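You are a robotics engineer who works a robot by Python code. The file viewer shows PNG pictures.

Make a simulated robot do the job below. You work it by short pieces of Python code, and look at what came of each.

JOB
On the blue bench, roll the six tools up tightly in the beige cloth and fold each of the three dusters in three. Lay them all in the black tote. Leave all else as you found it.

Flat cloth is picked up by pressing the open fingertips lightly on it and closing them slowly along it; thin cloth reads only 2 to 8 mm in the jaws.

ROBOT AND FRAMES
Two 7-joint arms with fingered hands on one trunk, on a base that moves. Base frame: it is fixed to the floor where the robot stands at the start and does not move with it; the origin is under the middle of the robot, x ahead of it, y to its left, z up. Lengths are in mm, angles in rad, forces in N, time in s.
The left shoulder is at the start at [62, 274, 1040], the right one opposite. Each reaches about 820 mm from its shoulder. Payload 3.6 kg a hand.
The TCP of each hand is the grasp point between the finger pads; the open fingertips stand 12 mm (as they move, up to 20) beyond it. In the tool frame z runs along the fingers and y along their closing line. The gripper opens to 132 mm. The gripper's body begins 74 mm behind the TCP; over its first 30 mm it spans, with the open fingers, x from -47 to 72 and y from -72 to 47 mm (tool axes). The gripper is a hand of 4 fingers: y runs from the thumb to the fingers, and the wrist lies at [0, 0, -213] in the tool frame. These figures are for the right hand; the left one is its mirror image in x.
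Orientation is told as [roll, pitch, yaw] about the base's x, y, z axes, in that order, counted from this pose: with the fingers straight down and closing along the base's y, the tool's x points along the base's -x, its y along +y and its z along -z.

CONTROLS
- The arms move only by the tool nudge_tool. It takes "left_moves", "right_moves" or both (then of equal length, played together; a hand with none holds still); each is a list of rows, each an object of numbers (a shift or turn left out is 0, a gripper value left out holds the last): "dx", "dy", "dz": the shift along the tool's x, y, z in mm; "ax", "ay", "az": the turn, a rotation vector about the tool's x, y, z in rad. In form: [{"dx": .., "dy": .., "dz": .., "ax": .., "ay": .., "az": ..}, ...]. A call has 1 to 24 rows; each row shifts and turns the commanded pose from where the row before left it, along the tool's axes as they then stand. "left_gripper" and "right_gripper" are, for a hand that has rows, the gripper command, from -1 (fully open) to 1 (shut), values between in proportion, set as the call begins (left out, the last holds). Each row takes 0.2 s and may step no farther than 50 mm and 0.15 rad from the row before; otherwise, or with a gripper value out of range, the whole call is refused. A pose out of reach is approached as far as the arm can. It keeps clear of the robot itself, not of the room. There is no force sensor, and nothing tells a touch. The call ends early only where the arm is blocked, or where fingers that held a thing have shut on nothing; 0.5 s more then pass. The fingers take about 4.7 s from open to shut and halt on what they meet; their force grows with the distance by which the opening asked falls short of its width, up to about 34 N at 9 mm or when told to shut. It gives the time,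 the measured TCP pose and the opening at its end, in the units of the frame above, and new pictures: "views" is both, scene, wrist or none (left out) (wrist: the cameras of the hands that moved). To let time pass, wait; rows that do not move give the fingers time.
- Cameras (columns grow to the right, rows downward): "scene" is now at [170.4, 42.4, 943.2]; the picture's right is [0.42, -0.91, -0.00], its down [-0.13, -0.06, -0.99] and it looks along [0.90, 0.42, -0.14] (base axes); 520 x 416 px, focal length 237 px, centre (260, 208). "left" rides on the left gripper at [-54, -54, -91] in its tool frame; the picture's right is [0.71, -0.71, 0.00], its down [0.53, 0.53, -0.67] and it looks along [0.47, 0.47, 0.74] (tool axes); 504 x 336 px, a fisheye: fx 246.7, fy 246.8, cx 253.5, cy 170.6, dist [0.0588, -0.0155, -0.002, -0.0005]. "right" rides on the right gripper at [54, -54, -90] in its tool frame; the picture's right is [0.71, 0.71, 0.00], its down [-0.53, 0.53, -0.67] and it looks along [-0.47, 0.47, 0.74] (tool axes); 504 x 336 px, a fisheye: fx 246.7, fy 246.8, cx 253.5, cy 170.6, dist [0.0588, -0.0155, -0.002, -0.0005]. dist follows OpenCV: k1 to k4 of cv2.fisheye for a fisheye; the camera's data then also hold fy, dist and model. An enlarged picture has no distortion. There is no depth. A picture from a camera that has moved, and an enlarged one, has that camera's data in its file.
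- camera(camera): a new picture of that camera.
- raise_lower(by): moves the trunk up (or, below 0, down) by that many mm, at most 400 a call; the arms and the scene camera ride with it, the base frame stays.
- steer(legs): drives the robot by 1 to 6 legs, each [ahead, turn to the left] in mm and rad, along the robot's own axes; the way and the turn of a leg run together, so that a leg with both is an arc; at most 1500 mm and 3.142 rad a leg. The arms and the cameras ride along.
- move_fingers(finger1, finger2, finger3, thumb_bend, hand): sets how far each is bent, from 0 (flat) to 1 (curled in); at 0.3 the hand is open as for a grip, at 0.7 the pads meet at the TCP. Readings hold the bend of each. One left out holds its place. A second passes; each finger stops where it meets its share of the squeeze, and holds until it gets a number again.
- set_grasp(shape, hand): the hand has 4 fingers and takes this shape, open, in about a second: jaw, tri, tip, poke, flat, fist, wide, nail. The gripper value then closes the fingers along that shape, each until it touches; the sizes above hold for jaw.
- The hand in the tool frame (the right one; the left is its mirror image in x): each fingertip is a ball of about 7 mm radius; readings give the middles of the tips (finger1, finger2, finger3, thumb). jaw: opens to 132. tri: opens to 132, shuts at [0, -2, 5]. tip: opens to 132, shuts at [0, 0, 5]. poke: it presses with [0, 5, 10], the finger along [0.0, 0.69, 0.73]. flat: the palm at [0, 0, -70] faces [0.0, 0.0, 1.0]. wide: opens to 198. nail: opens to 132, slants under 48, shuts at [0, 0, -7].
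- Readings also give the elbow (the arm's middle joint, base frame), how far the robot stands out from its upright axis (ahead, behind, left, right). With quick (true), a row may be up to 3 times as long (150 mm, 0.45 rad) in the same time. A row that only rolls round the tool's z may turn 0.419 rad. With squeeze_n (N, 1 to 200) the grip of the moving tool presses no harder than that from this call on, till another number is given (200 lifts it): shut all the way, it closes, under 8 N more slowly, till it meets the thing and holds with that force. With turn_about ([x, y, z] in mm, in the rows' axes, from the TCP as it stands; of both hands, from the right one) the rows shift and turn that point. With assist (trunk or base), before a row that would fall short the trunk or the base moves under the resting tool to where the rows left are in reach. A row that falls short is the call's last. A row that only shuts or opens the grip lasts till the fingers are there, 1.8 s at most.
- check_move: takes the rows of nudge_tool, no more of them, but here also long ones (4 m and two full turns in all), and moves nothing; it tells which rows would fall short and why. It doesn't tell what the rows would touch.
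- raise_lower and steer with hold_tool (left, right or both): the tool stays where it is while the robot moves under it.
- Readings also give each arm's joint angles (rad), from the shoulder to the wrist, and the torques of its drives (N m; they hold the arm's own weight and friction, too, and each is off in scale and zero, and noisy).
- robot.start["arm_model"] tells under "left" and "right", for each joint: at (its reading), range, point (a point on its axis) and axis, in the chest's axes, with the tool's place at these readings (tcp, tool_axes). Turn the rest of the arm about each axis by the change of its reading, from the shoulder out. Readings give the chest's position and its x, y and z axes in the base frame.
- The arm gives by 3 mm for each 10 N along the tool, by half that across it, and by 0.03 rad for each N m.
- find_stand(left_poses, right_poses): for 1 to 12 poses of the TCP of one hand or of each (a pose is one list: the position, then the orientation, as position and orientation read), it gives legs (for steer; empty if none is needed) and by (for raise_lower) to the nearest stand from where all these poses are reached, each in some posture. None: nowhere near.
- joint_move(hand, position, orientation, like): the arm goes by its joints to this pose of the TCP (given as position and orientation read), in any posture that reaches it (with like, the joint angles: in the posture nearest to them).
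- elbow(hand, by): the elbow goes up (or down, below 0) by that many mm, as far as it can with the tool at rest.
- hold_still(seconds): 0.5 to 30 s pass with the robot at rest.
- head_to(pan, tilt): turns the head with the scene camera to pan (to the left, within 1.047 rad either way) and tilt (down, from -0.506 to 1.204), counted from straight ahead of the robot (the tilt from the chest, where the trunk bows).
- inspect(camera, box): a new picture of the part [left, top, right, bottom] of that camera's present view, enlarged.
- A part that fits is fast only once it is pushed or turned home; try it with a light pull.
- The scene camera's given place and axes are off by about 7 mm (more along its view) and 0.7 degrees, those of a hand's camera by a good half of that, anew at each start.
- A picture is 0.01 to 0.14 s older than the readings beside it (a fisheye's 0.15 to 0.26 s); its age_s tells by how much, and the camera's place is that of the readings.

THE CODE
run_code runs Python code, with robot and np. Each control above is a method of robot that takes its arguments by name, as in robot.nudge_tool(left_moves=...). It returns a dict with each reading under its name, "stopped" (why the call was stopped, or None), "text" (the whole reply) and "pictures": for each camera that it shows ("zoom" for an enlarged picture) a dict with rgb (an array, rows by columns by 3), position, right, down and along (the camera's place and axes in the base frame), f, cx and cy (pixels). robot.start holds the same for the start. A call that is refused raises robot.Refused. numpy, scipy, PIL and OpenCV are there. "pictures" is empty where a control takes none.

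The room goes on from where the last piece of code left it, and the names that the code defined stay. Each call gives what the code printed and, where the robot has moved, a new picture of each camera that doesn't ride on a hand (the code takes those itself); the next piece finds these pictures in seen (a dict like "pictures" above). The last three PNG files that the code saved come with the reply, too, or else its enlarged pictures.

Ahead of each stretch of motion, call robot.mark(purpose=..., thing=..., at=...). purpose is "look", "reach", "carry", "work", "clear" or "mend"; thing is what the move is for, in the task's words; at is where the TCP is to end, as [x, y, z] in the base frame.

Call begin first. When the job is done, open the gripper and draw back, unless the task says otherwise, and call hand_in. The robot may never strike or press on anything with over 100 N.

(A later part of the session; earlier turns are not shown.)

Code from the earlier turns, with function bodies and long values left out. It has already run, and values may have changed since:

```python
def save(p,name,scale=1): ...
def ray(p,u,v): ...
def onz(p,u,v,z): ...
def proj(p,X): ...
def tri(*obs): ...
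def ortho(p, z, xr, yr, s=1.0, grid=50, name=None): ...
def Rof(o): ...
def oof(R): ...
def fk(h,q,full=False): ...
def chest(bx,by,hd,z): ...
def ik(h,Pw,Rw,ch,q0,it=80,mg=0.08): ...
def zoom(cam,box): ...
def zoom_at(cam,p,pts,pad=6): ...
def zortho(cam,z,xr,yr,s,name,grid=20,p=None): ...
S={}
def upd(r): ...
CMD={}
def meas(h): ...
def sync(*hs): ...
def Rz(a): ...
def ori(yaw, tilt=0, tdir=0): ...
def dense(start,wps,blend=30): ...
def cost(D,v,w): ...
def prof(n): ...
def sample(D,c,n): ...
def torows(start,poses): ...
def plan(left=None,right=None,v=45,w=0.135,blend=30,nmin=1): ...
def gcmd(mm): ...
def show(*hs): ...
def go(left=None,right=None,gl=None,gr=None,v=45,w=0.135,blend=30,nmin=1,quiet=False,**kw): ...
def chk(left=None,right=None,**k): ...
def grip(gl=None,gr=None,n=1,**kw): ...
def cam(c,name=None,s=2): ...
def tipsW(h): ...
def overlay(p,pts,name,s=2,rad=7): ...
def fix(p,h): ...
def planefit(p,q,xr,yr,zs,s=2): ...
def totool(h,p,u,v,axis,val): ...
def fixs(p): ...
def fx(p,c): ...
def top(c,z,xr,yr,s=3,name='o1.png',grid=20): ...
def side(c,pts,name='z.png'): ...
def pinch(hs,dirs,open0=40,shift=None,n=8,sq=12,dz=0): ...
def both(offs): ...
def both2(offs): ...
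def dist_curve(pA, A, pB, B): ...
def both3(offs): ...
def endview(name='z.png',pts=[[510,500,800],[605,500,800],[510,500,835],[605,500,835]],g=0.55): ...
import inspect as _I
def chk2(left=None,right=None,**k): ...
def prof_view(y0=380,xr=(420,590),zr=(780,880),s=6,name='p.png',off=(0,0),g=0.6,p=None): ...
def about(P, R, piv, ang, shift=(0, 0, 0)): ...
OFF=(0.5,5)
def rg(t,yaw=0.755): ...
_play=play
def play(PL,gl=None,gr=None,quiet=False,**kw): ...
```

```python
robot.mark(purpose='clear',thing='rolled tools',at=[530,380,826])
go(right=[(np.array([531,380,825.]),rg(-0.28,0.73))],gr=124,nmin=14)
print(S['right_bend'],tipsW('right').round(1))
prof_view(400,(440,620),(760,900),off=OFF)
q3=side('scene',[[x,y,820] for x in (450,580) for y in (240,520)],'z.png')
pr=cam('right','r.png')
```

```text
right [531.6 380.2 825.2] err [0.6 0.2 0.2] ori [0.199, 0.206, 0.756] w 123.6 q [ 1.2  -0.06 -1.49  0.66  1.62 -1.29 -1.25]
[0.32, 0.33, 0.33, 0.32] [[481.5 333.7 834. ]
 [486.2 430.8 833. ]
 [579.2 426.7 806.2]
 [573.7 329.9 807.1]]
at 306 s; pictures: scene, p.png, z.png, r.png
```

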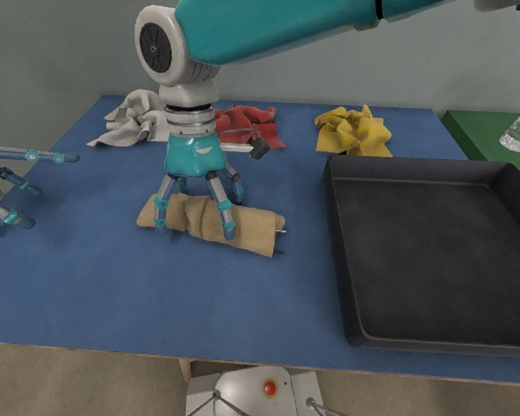

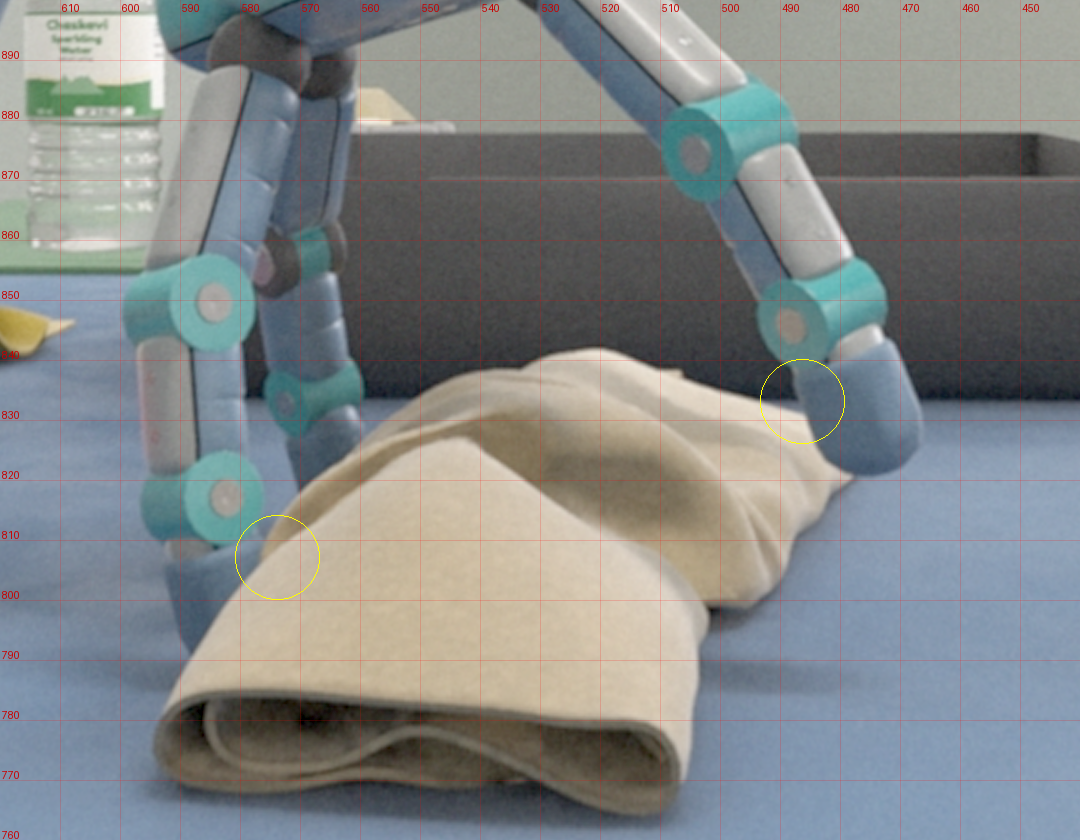

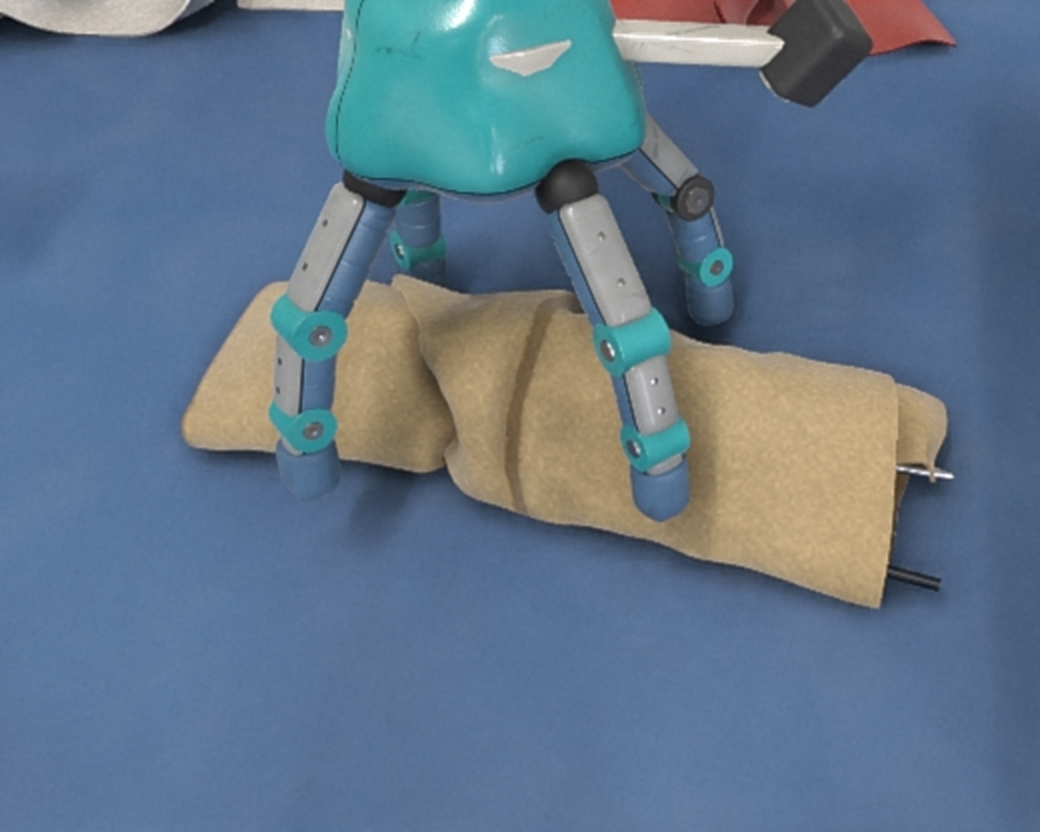

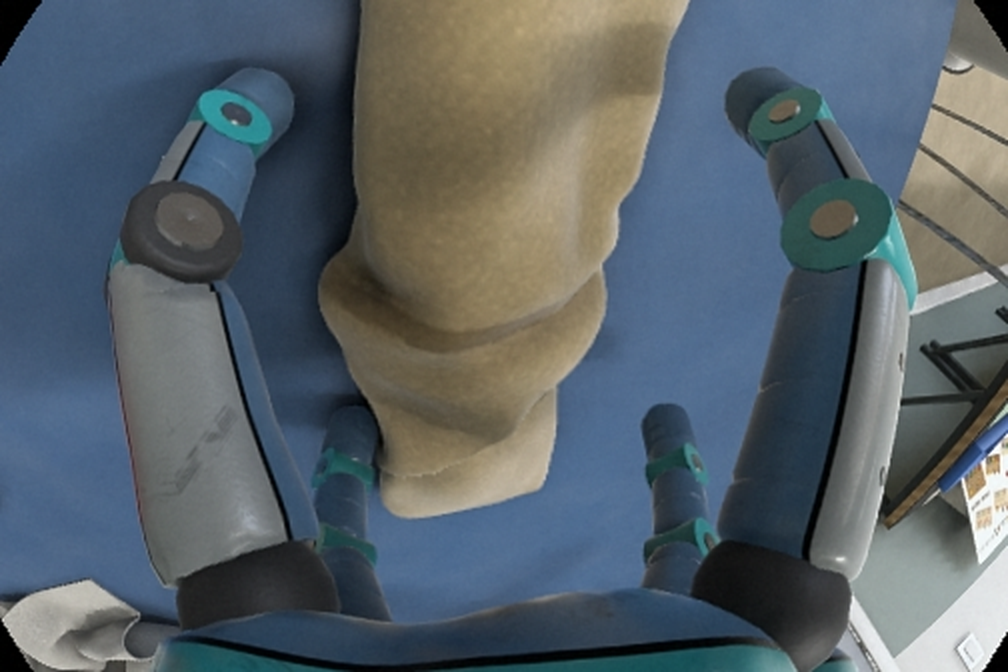

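```python
go(right=[(np.array([533,378,860.]),rg(-0.15,0.7)),(np.array([530,340,900.]),ori(0.5))],v=25)
top('scene',808,(440,620),(220,550),s=3.2,name='o1.png')
q=endview('z.png',pts=[[475,505,795],[600,505,795],[475,505,845],[600,505,845]])
pr=cam('right','r.png')
```

```text
right [530.3 339.5 900.2] err [ 0.3 -0.5  0.2] ori [0.001, -0.003, 0.503] w 123.6 q [ 1.33  0.3  -1.56  1.45  1.36 -1.25 -0.46]
at 307 s; pictures: scene, o1.png, z.png, r.png
```

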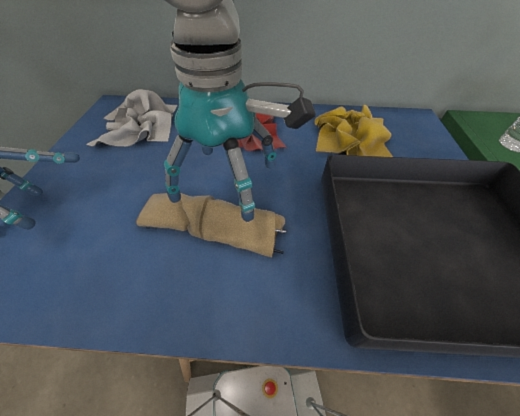

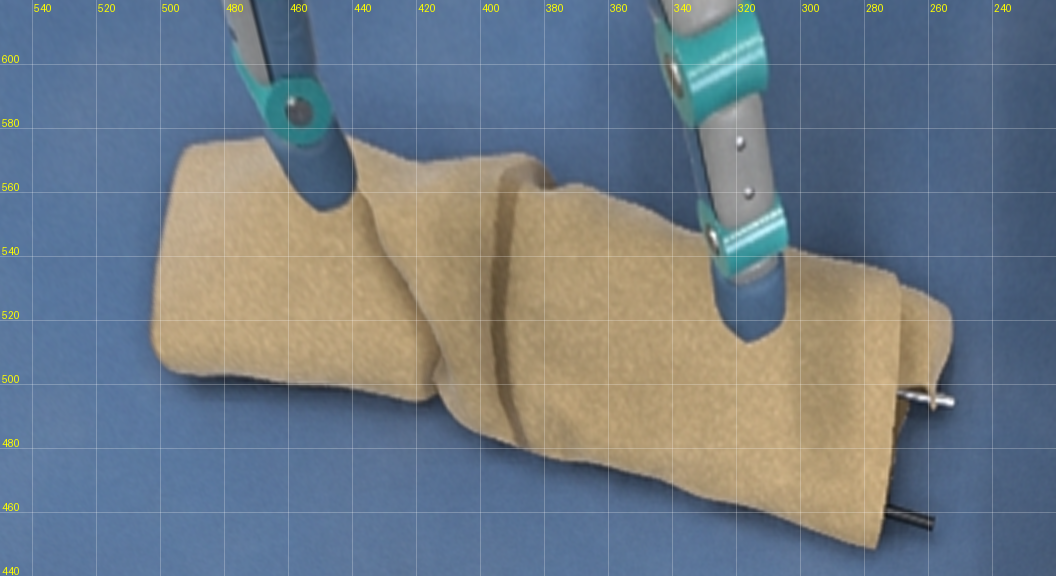

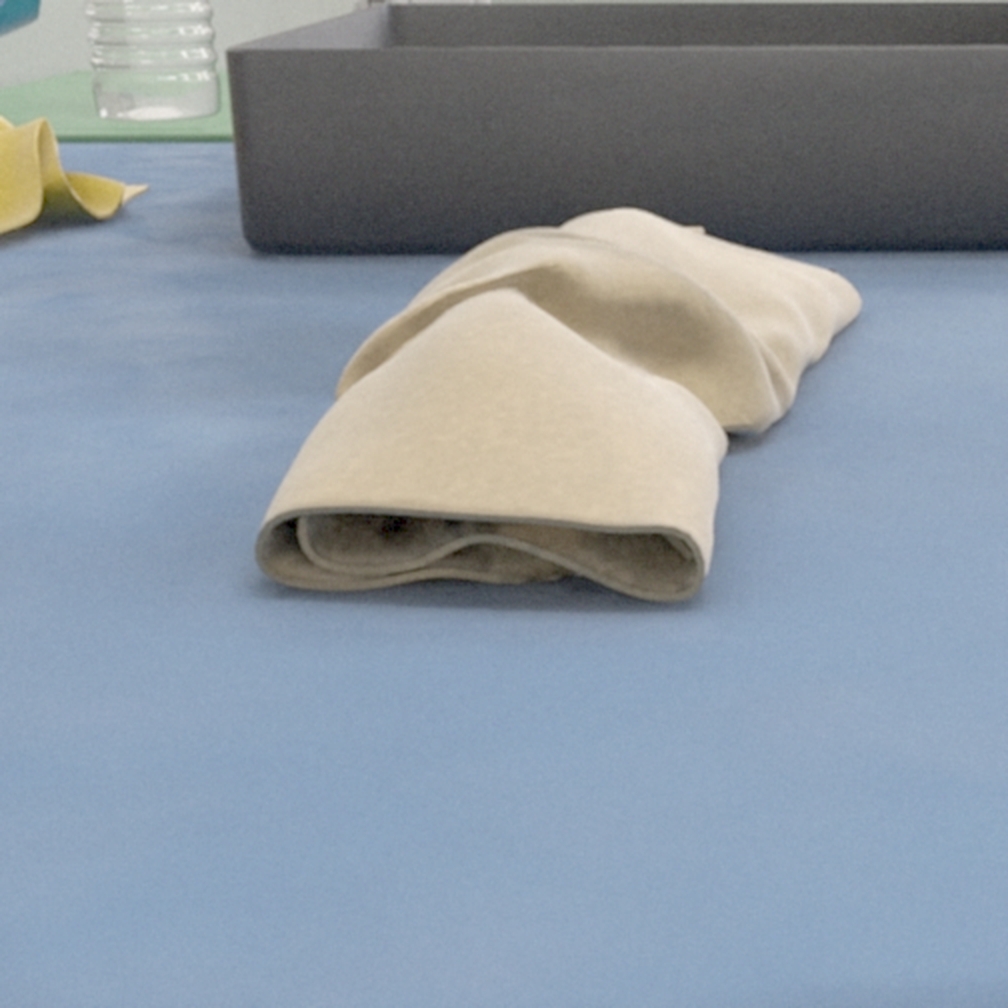

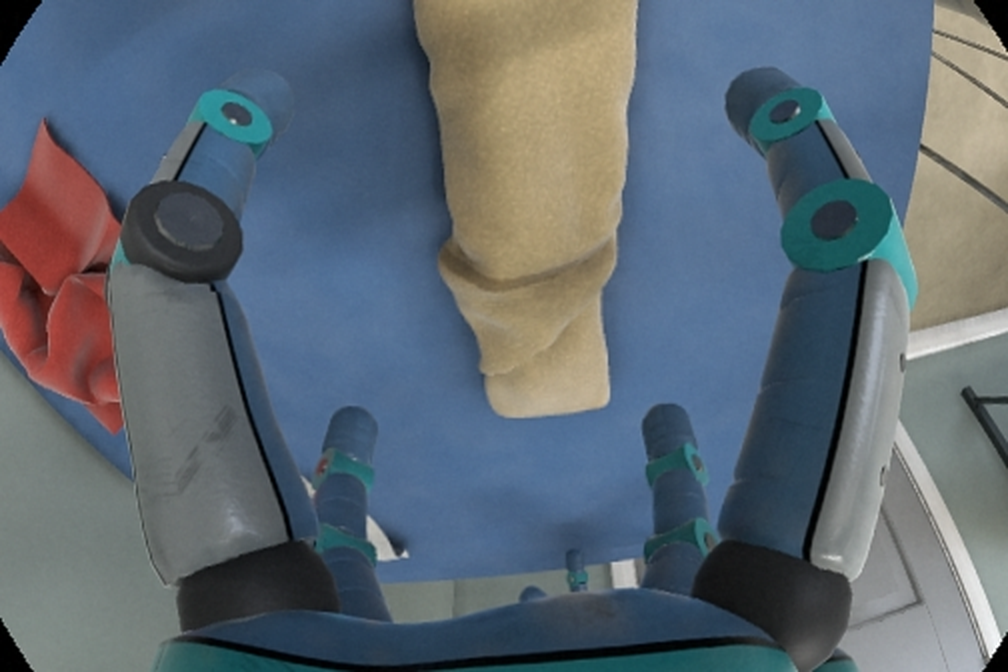

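```python
bx,by,hd=S['robot x, y, heading']; print(bx,by,hd)
q0=S['right_joint angles']
for z in (1273,1230,1190):
    print(z,[(x,ik('right',[x,y,828],ori(-0.22),chest(bx,by,hd,z),q0)[1]) for x,y in [(500,400),(600,380),(630,372),(660,365),(700,360)]],
     [(x,ik('left',[x,y,815],ori(-0.1),chest(bx,by,hd,z),S['left_joint angles'])[1]) for x,y in [(600,450),(650,450),(700,450),(740,450),(740,600)]])
```

```text
130.9 278.2 0.152
1273 [(500, 0.0), (600, 0.0), (630, 1.2), (660, 13.3), (700, 38.0)] [(600, 0.0), (650, 0.2), (700, 28.7), (740, 54.7), (740, 48.5)]
1230 [(500, 0.0), (600, 0.0), (630, 0.3), (660, 0.8), (700, 22.7)] [(600, 0.0), (650, 0.1), (700, 12.8), (740, 41.2), (740, 35.8)]
1190 [(500, 0.0), (600, 0.2), (630, 0.0), (660, 0.1), (700, 10.0)] [(600, 0.1), (650, 0.0), (700, 0.2), (740, 30.5), (740, 22.0)]
at 307 s; pictures: none, as the robot has not moved
```

```python
robot.mark(purpose='mend',thing='rolled tools',at=[512,402,848])
r=upd(robot.raise_lower(by=-65,hold_tool='both')); print(r['stopped'],S['chest position']); sync()
upd(robot.set_grasp(shape='tip',hand='right'))
ya=-0.22; nn=np.array([np.cos(ya),np.sin(ya),0]); aa=np.array([-np.sin(ya),np.cos(ya),0])
go(right=[(np.array([512,400,880.]),ori(0)),(np.array([510,401,850.]),ori(ya))],gr=60,v=25,nmin=8)
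show('left')
print(tipsW('right').round(1))
prof_view(400,(450,620),(770,890),off=OFF)
top('scene',820,(440,620),(220,550),s=3.2,name='o1.png')
pr=cam('right','r.png')
```

```text
None [133.2, 281.3, 1211.2]
right [509.7 400.2 849.3] err [-0.3 -0.8 -0.7] ori [-0.003, -0.002, -0.222] w 58.8 q [ 1.37  0.12 -1.51  1.3   1.37 -1.31  0.28]
left [521.1 649.6 848.6] err [-0.1  0.  -0.5] ori [0.351, 0.333, 2.356] w 108.4 q [ 0.88  1.12 -1.19  1.51 -1.26  1.09  0.94]
[[415.7 420.7 857.4]
 [517.8 435.7 843.9]
 [602.2 378.4 857.5]
 [500.9 363.9 843.6]]
at 312 s; pictures: scene, p.png, o1.png, r.png
```

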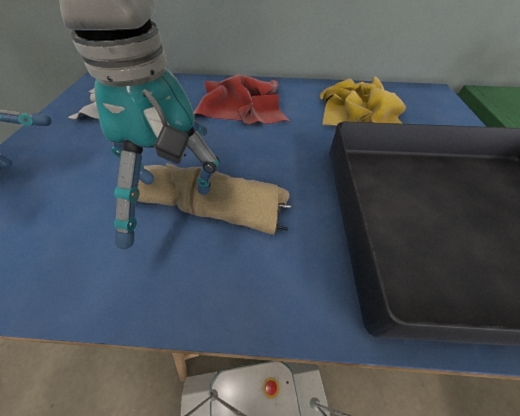

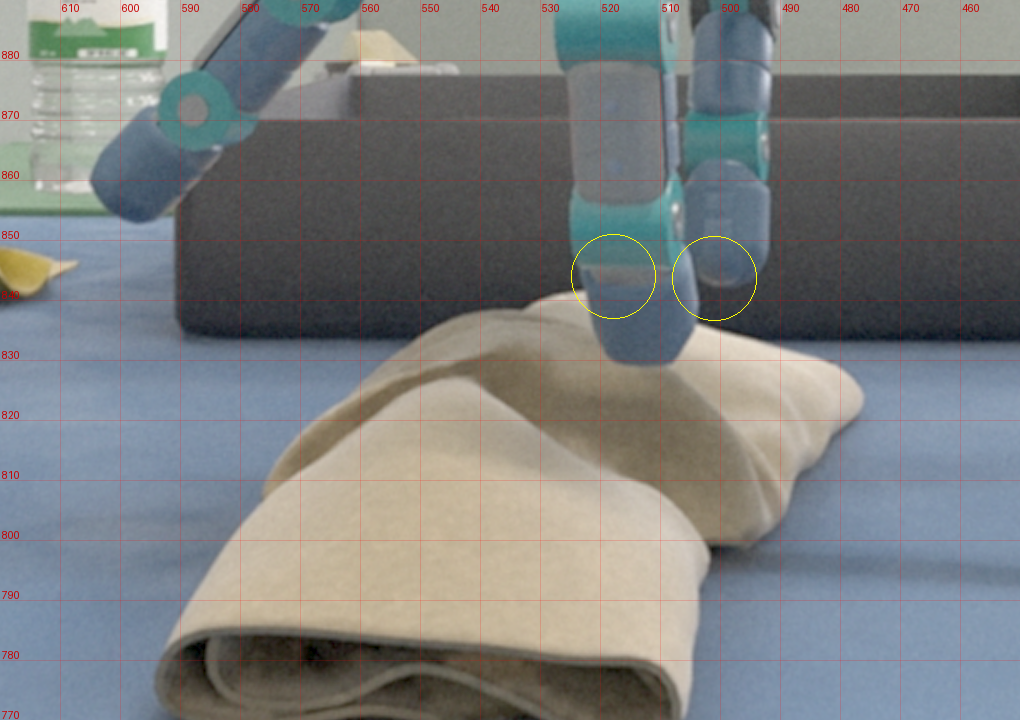

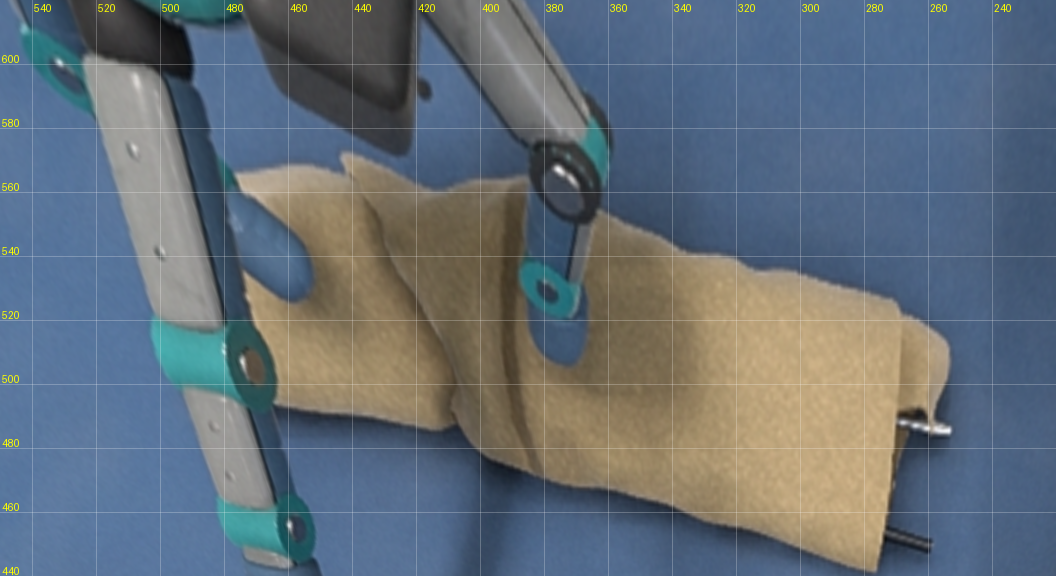

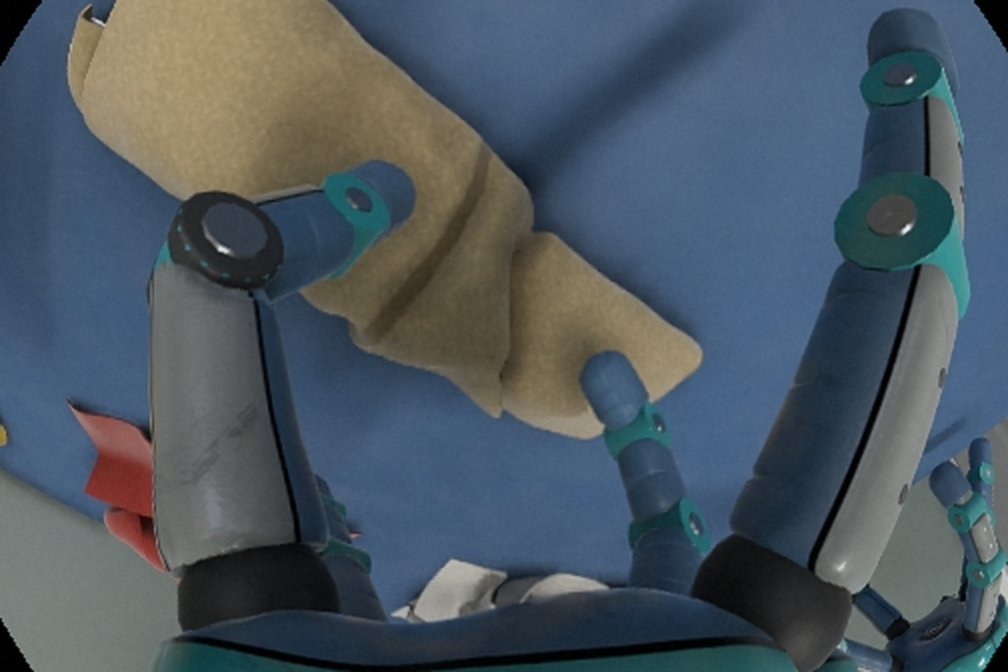

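```python
def st(h='right'):
    P=meas(h)[0]; print('P',P.round(1),'err',(P-CMD[h][0]).round(1),'tips',np.array(S[h+'_fingertips'])[[1,3]].tolist())
robot.mark(purpose='work',thing='rolled tools',at=[507,402,830])
go(right=[(np.array([507,402,831.]),ori(ya))],v=7,quiet=True); st()
prof_view(400,(450,620),(770,890),off=OFF)
pr=cam('right','r.png')
```

```text
P [506.4 401.4 830.1] err [-0.6 -0.6 -0.9] tips [[-0.1, 36.4, 5.3], [0.6, -37.3, 5.8]]
at 314 s; pictures: scene, p.png, r.png
```

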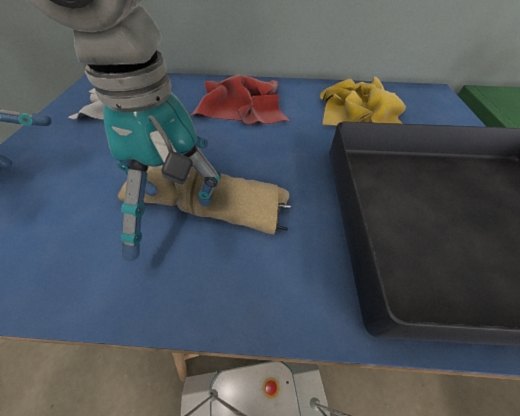

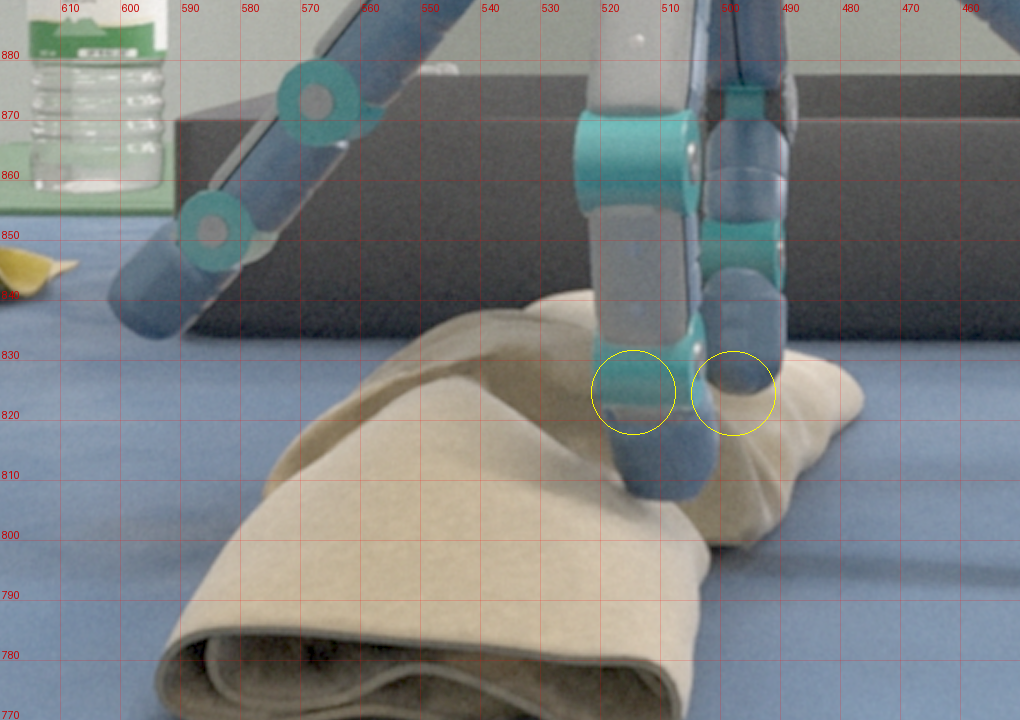

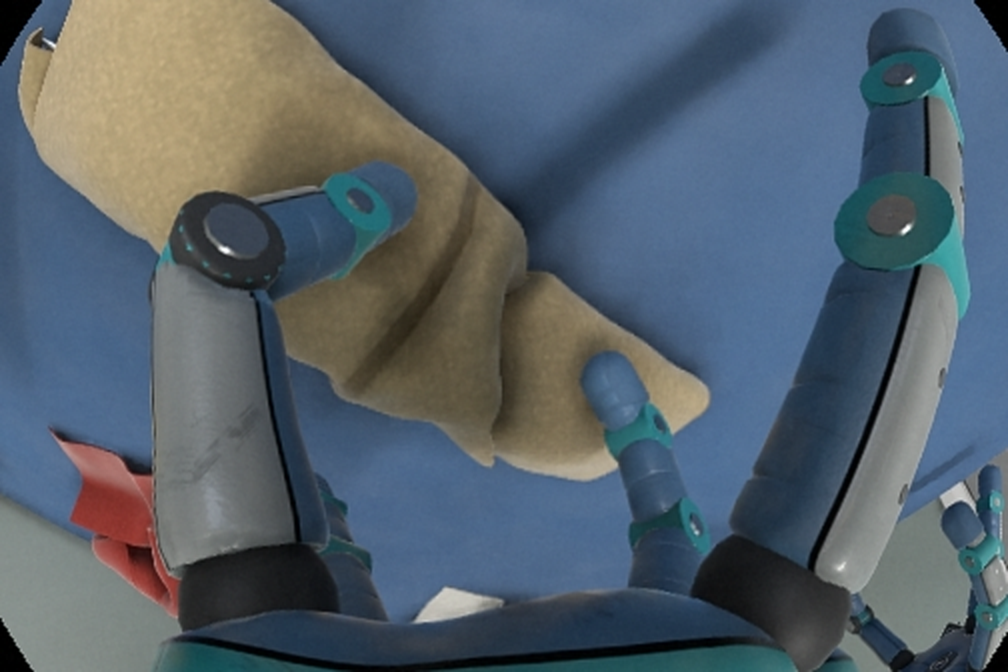

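```python
P0=np.array([507,402,0.])
def sp(d,z,a=0,y=None): return (P0+nn*d+aa*a+np.array([0,0,z]),ori(ya if y is None else y))
go(right=[sp(3,826),sp(18,828),sp(40,833,-4)],gr=80,v=6,blend=6,quiet=True); st()
prof_view(400,(450,620),(770,890),off=OFF)
top('scene',820,(440,640),(220,550),s=3.2,name='o1.png')
pr=cam('right','r.png')
```

```text
P [544.2 388.9 832.6] err [-1.  -0.5 -0.4] tips [[-0.6, 46.4, 5.6], [-0.1, -46.9, 5.7]]
at 316 s; pictures: scene, p.png, o1.png, r.png
```

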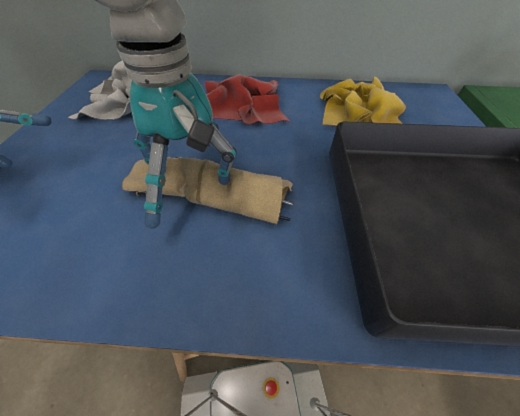

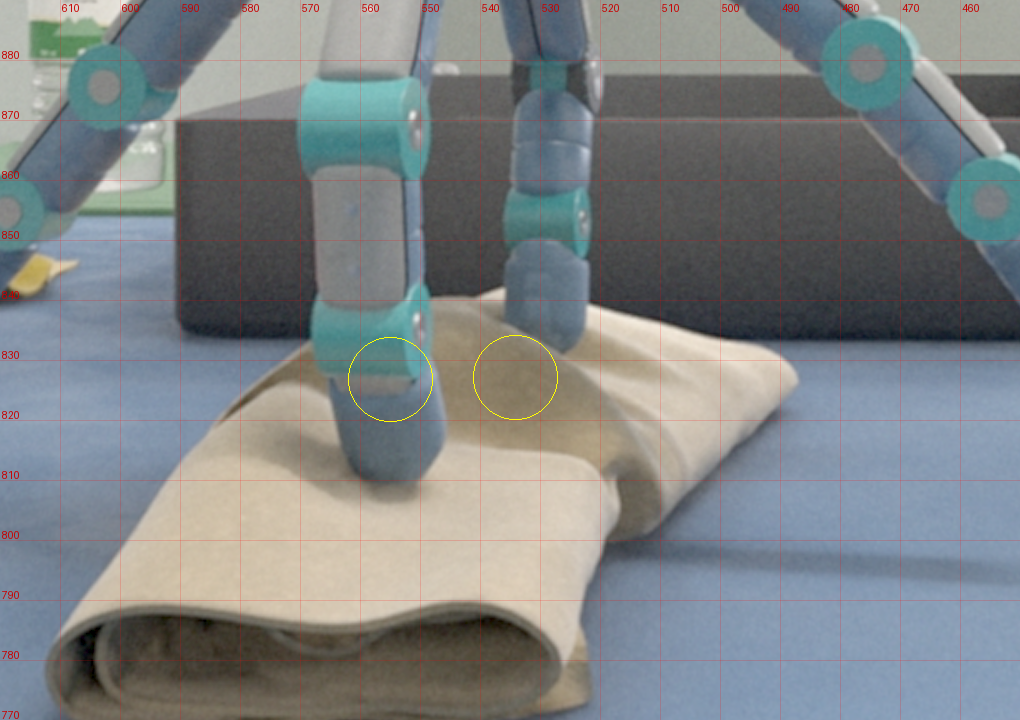

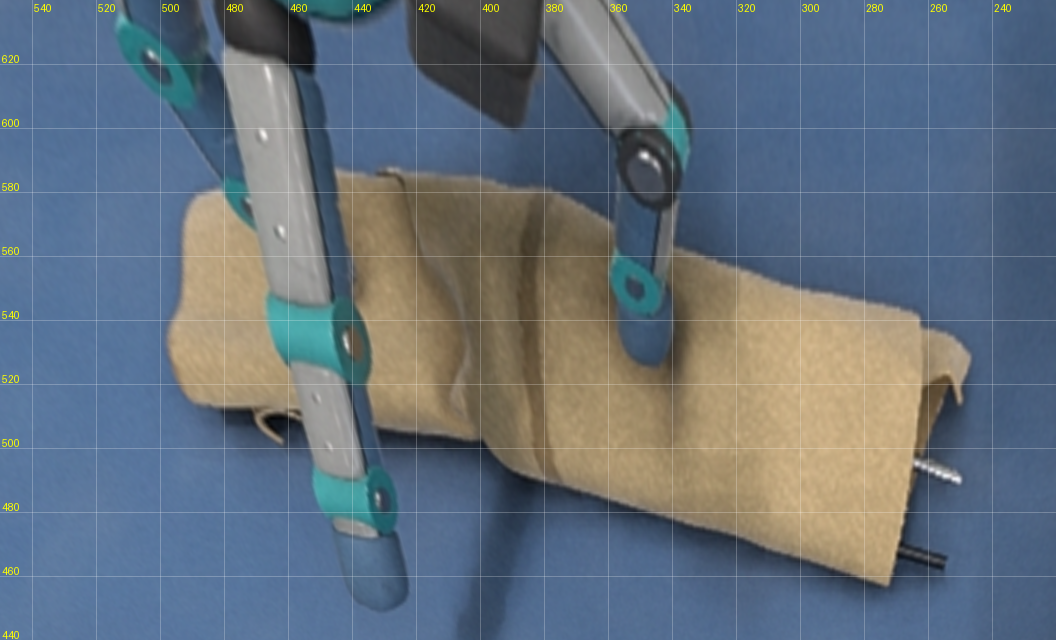

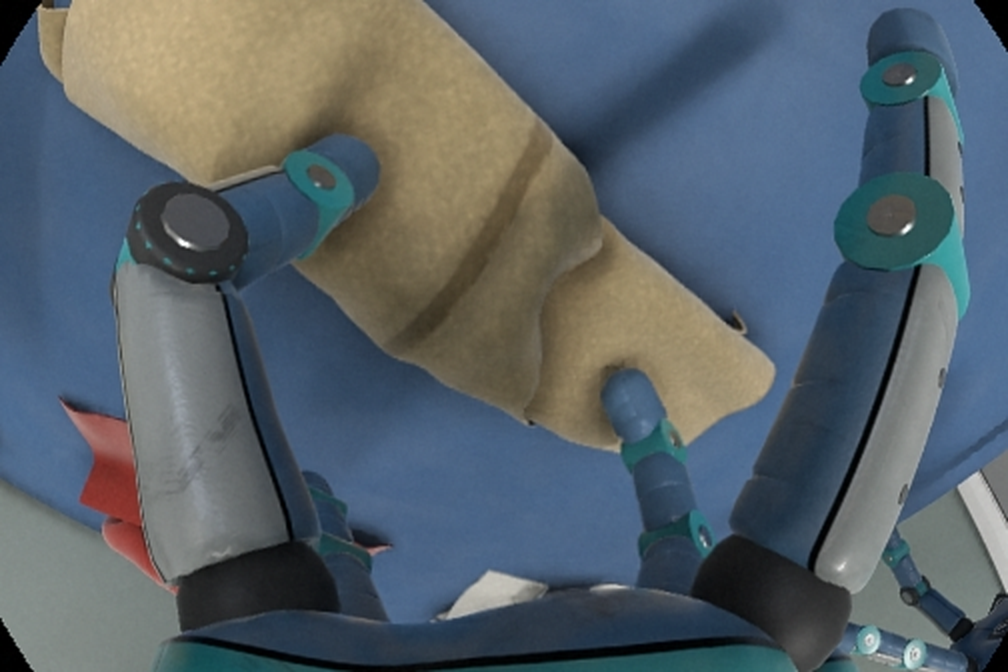

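```python
go(right=[sp(43,828.5,-4),sp(60,828,-6),sp(78,828,-8)],gr=106,v=5,blend=6,quiet=True); st()
prof_view(400,(470,640),(770,890),off=OFF)
top('scene',815,(440,640),(220,550),s=3.2,name='o1.png')
pr=cam('right','r.png')
```

```text
P [581.  376.7 827.1] err [-0.4 -0.5 -0.9] tips [[-0.1, 42.6, 5.4], [0.2, -44.7, 4.9]]
at 318 s; pictures: scene, p.png, o1.png, r.png
```

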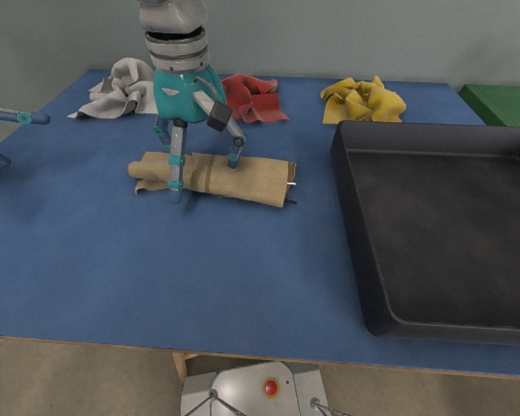

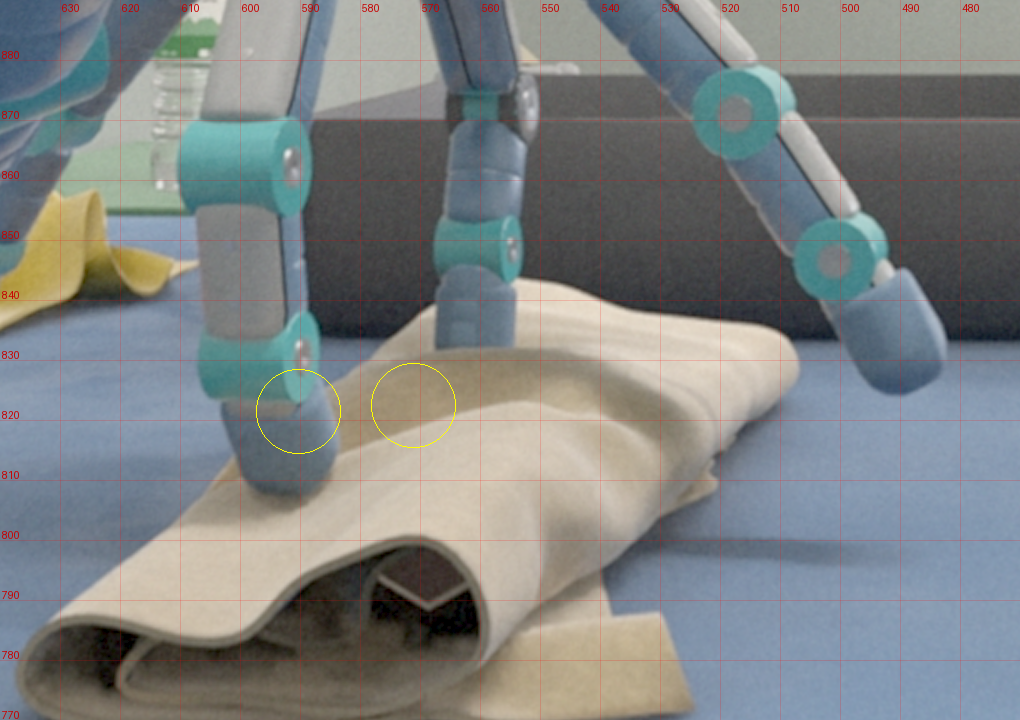

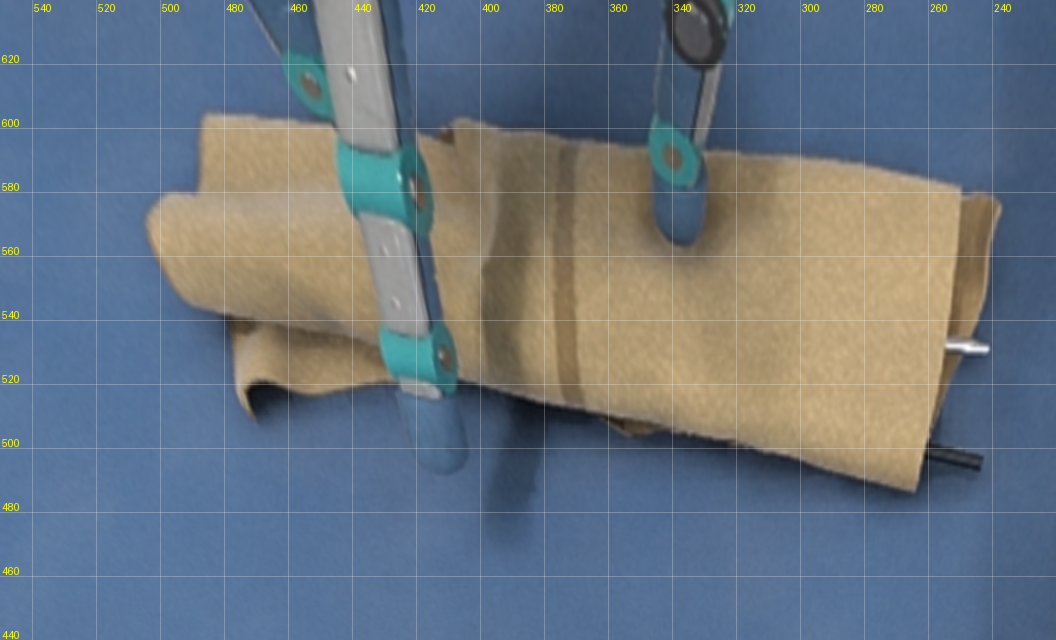

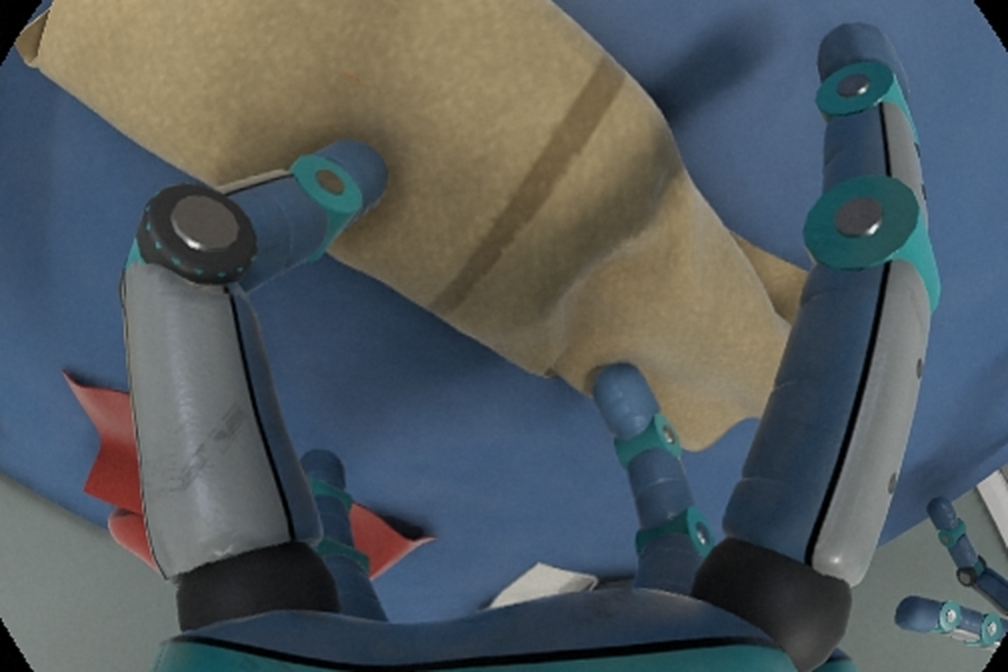

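```python
print(S['right_bend'],S['right_gripper_width'],S['right_fingertips']); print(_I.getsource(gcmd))
ya=-0.17; nn=np.array([np.cos(ya),np.sin(ya),0]); aa=np.array([-np.sin(ya),np.cos(ya),0])
P0=np.array([532,366,0.])
go(right=[(CMD['right'][0]+np.array([0,0,24.]),ori(-0.2)),sp(0,852),sp(0,842)],gr=56,v=18,blend=12,quiet=True); st(); print(S['right_bend'])
prof_view(370,(470,640),(770,890),off=OFF)
top('scene',812,(440,640),(220,550),s=3.2,name='o1.png')
pr=cam('right','r.png')
```

```text
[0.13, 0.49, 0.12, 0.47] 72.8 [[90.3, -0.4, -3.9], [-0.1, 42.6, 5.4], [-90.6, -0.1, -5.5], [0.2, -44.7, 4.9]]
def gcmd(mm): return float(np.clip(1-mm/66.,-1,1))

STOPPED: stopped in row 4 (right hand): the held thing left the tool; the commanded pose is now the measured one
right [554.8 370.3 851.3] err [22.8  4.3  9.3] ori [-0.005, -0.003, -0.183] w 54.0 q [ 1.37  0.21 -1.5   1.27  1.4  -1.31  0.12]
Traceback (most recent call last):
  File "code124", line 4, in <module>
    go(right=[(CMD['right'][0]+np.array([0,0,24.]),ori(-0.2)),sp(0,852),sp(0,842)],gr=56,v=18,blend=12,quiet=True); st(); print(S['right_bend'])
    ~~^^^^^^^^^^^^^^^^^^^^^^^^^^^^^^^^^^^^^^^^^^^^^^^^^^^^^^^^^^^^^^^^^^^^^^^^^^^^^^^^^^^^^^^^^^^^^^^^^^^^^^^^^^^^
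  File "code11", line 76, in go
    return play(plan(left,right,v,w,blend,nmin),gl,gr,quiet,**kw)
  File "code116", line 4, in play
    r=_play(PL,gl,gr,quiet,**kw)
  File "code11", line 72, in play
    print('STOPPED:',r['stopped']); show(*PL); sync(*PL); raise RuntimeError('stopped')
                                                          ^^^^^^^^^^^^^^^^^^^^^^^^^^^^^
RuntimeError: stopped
at 319 s; pictures: scene
```

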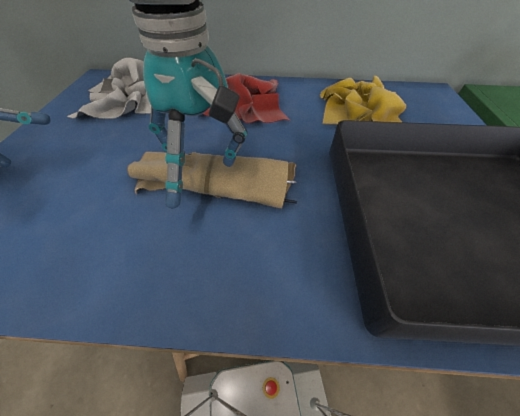

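```python
P0=np.array([530,366,0.])
go(right=[sp(0,848),sp(0,828)],v=14,blend=10,quiet=True); st()
prof_view(370,(470,640),(770,890),off=OFF)
top('scene',812,(440,640),(220,550),s=3.2,name='o1.png')
pr=cam('right','r.png')
```

```text
P [530.4 365.8 828.5] err [ 0.4 -0.2  0.5] tips [[0.2, 33.9, 4.4], [-0.4, -35.3, 4.8]]
at 321 s; pictures: scene, p.png, o1.png, r.png
```

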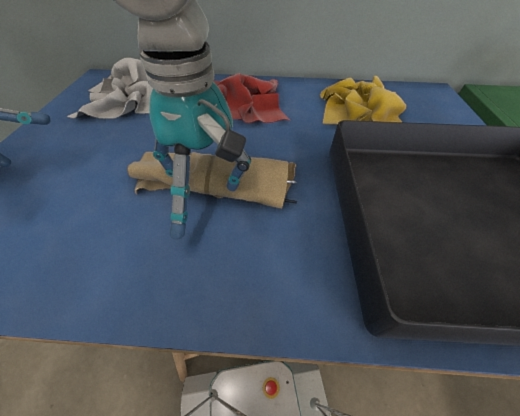

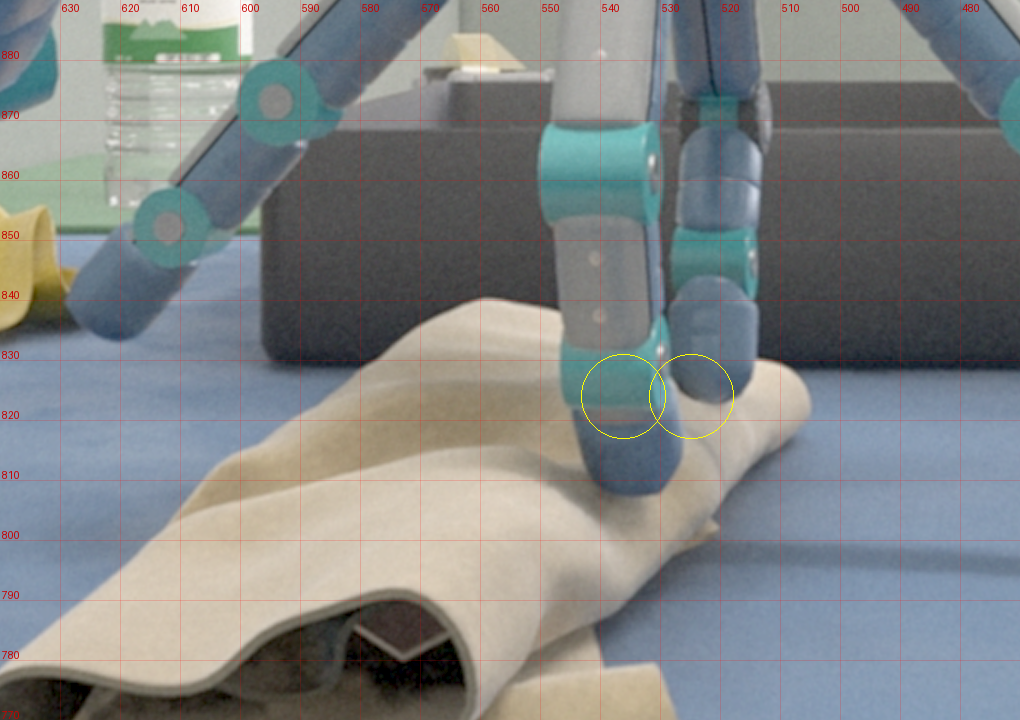

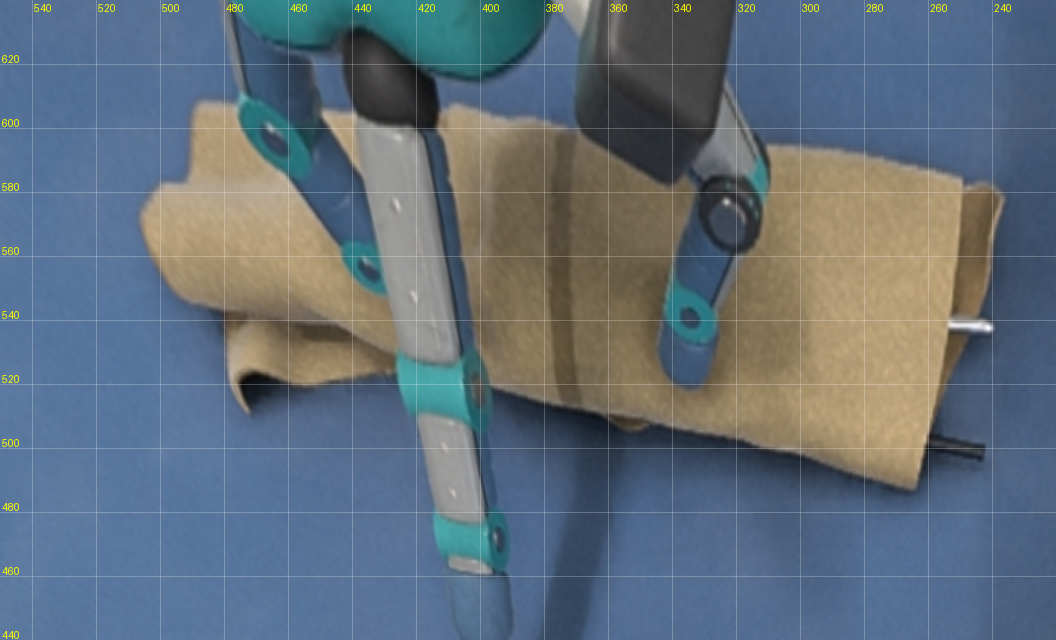

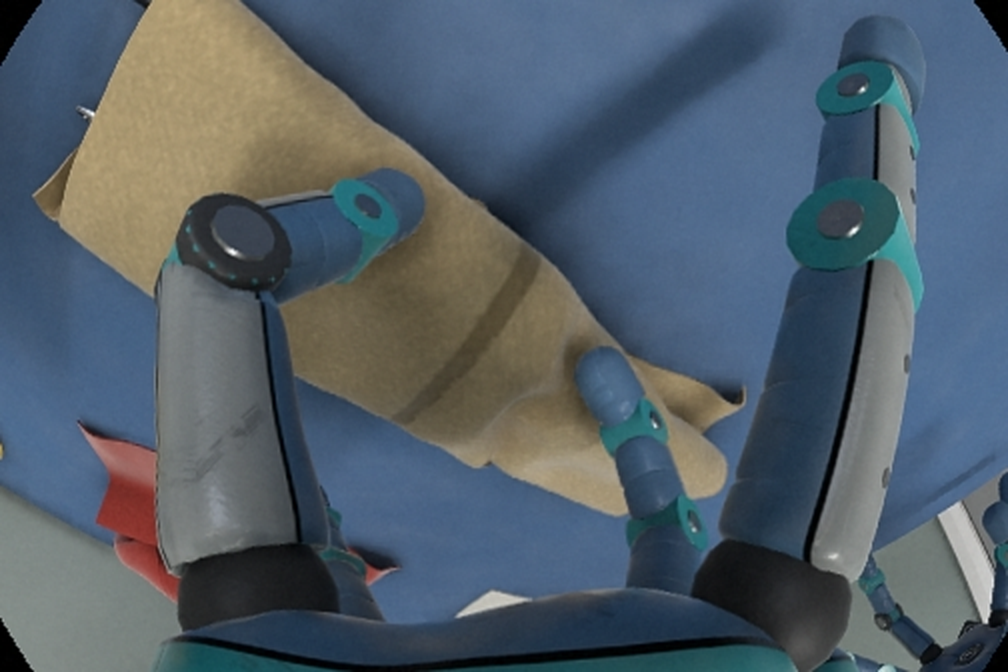

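```python
go(right=[sp(3,827.5),sp(25,830,0,-0.14),sp(66,830,2,-0.08)],v=7,blend=6,quiet=True); st()
prof_view(370,(490,660),(770,890),off=OFF)
top('scene',808,(460,660),(210,540),s=3.2,name='o1.png')
pr=cam('right','r.png')
```

```text
P [595.5 356.8 830.8] err [ 0.1 -0.   0.8] tips [[0.2, 33.9, 4.4], [-0.4, -35.3, 4.8]]
at 328 s; pictures: scene, p.png, o1.png, r.png
```

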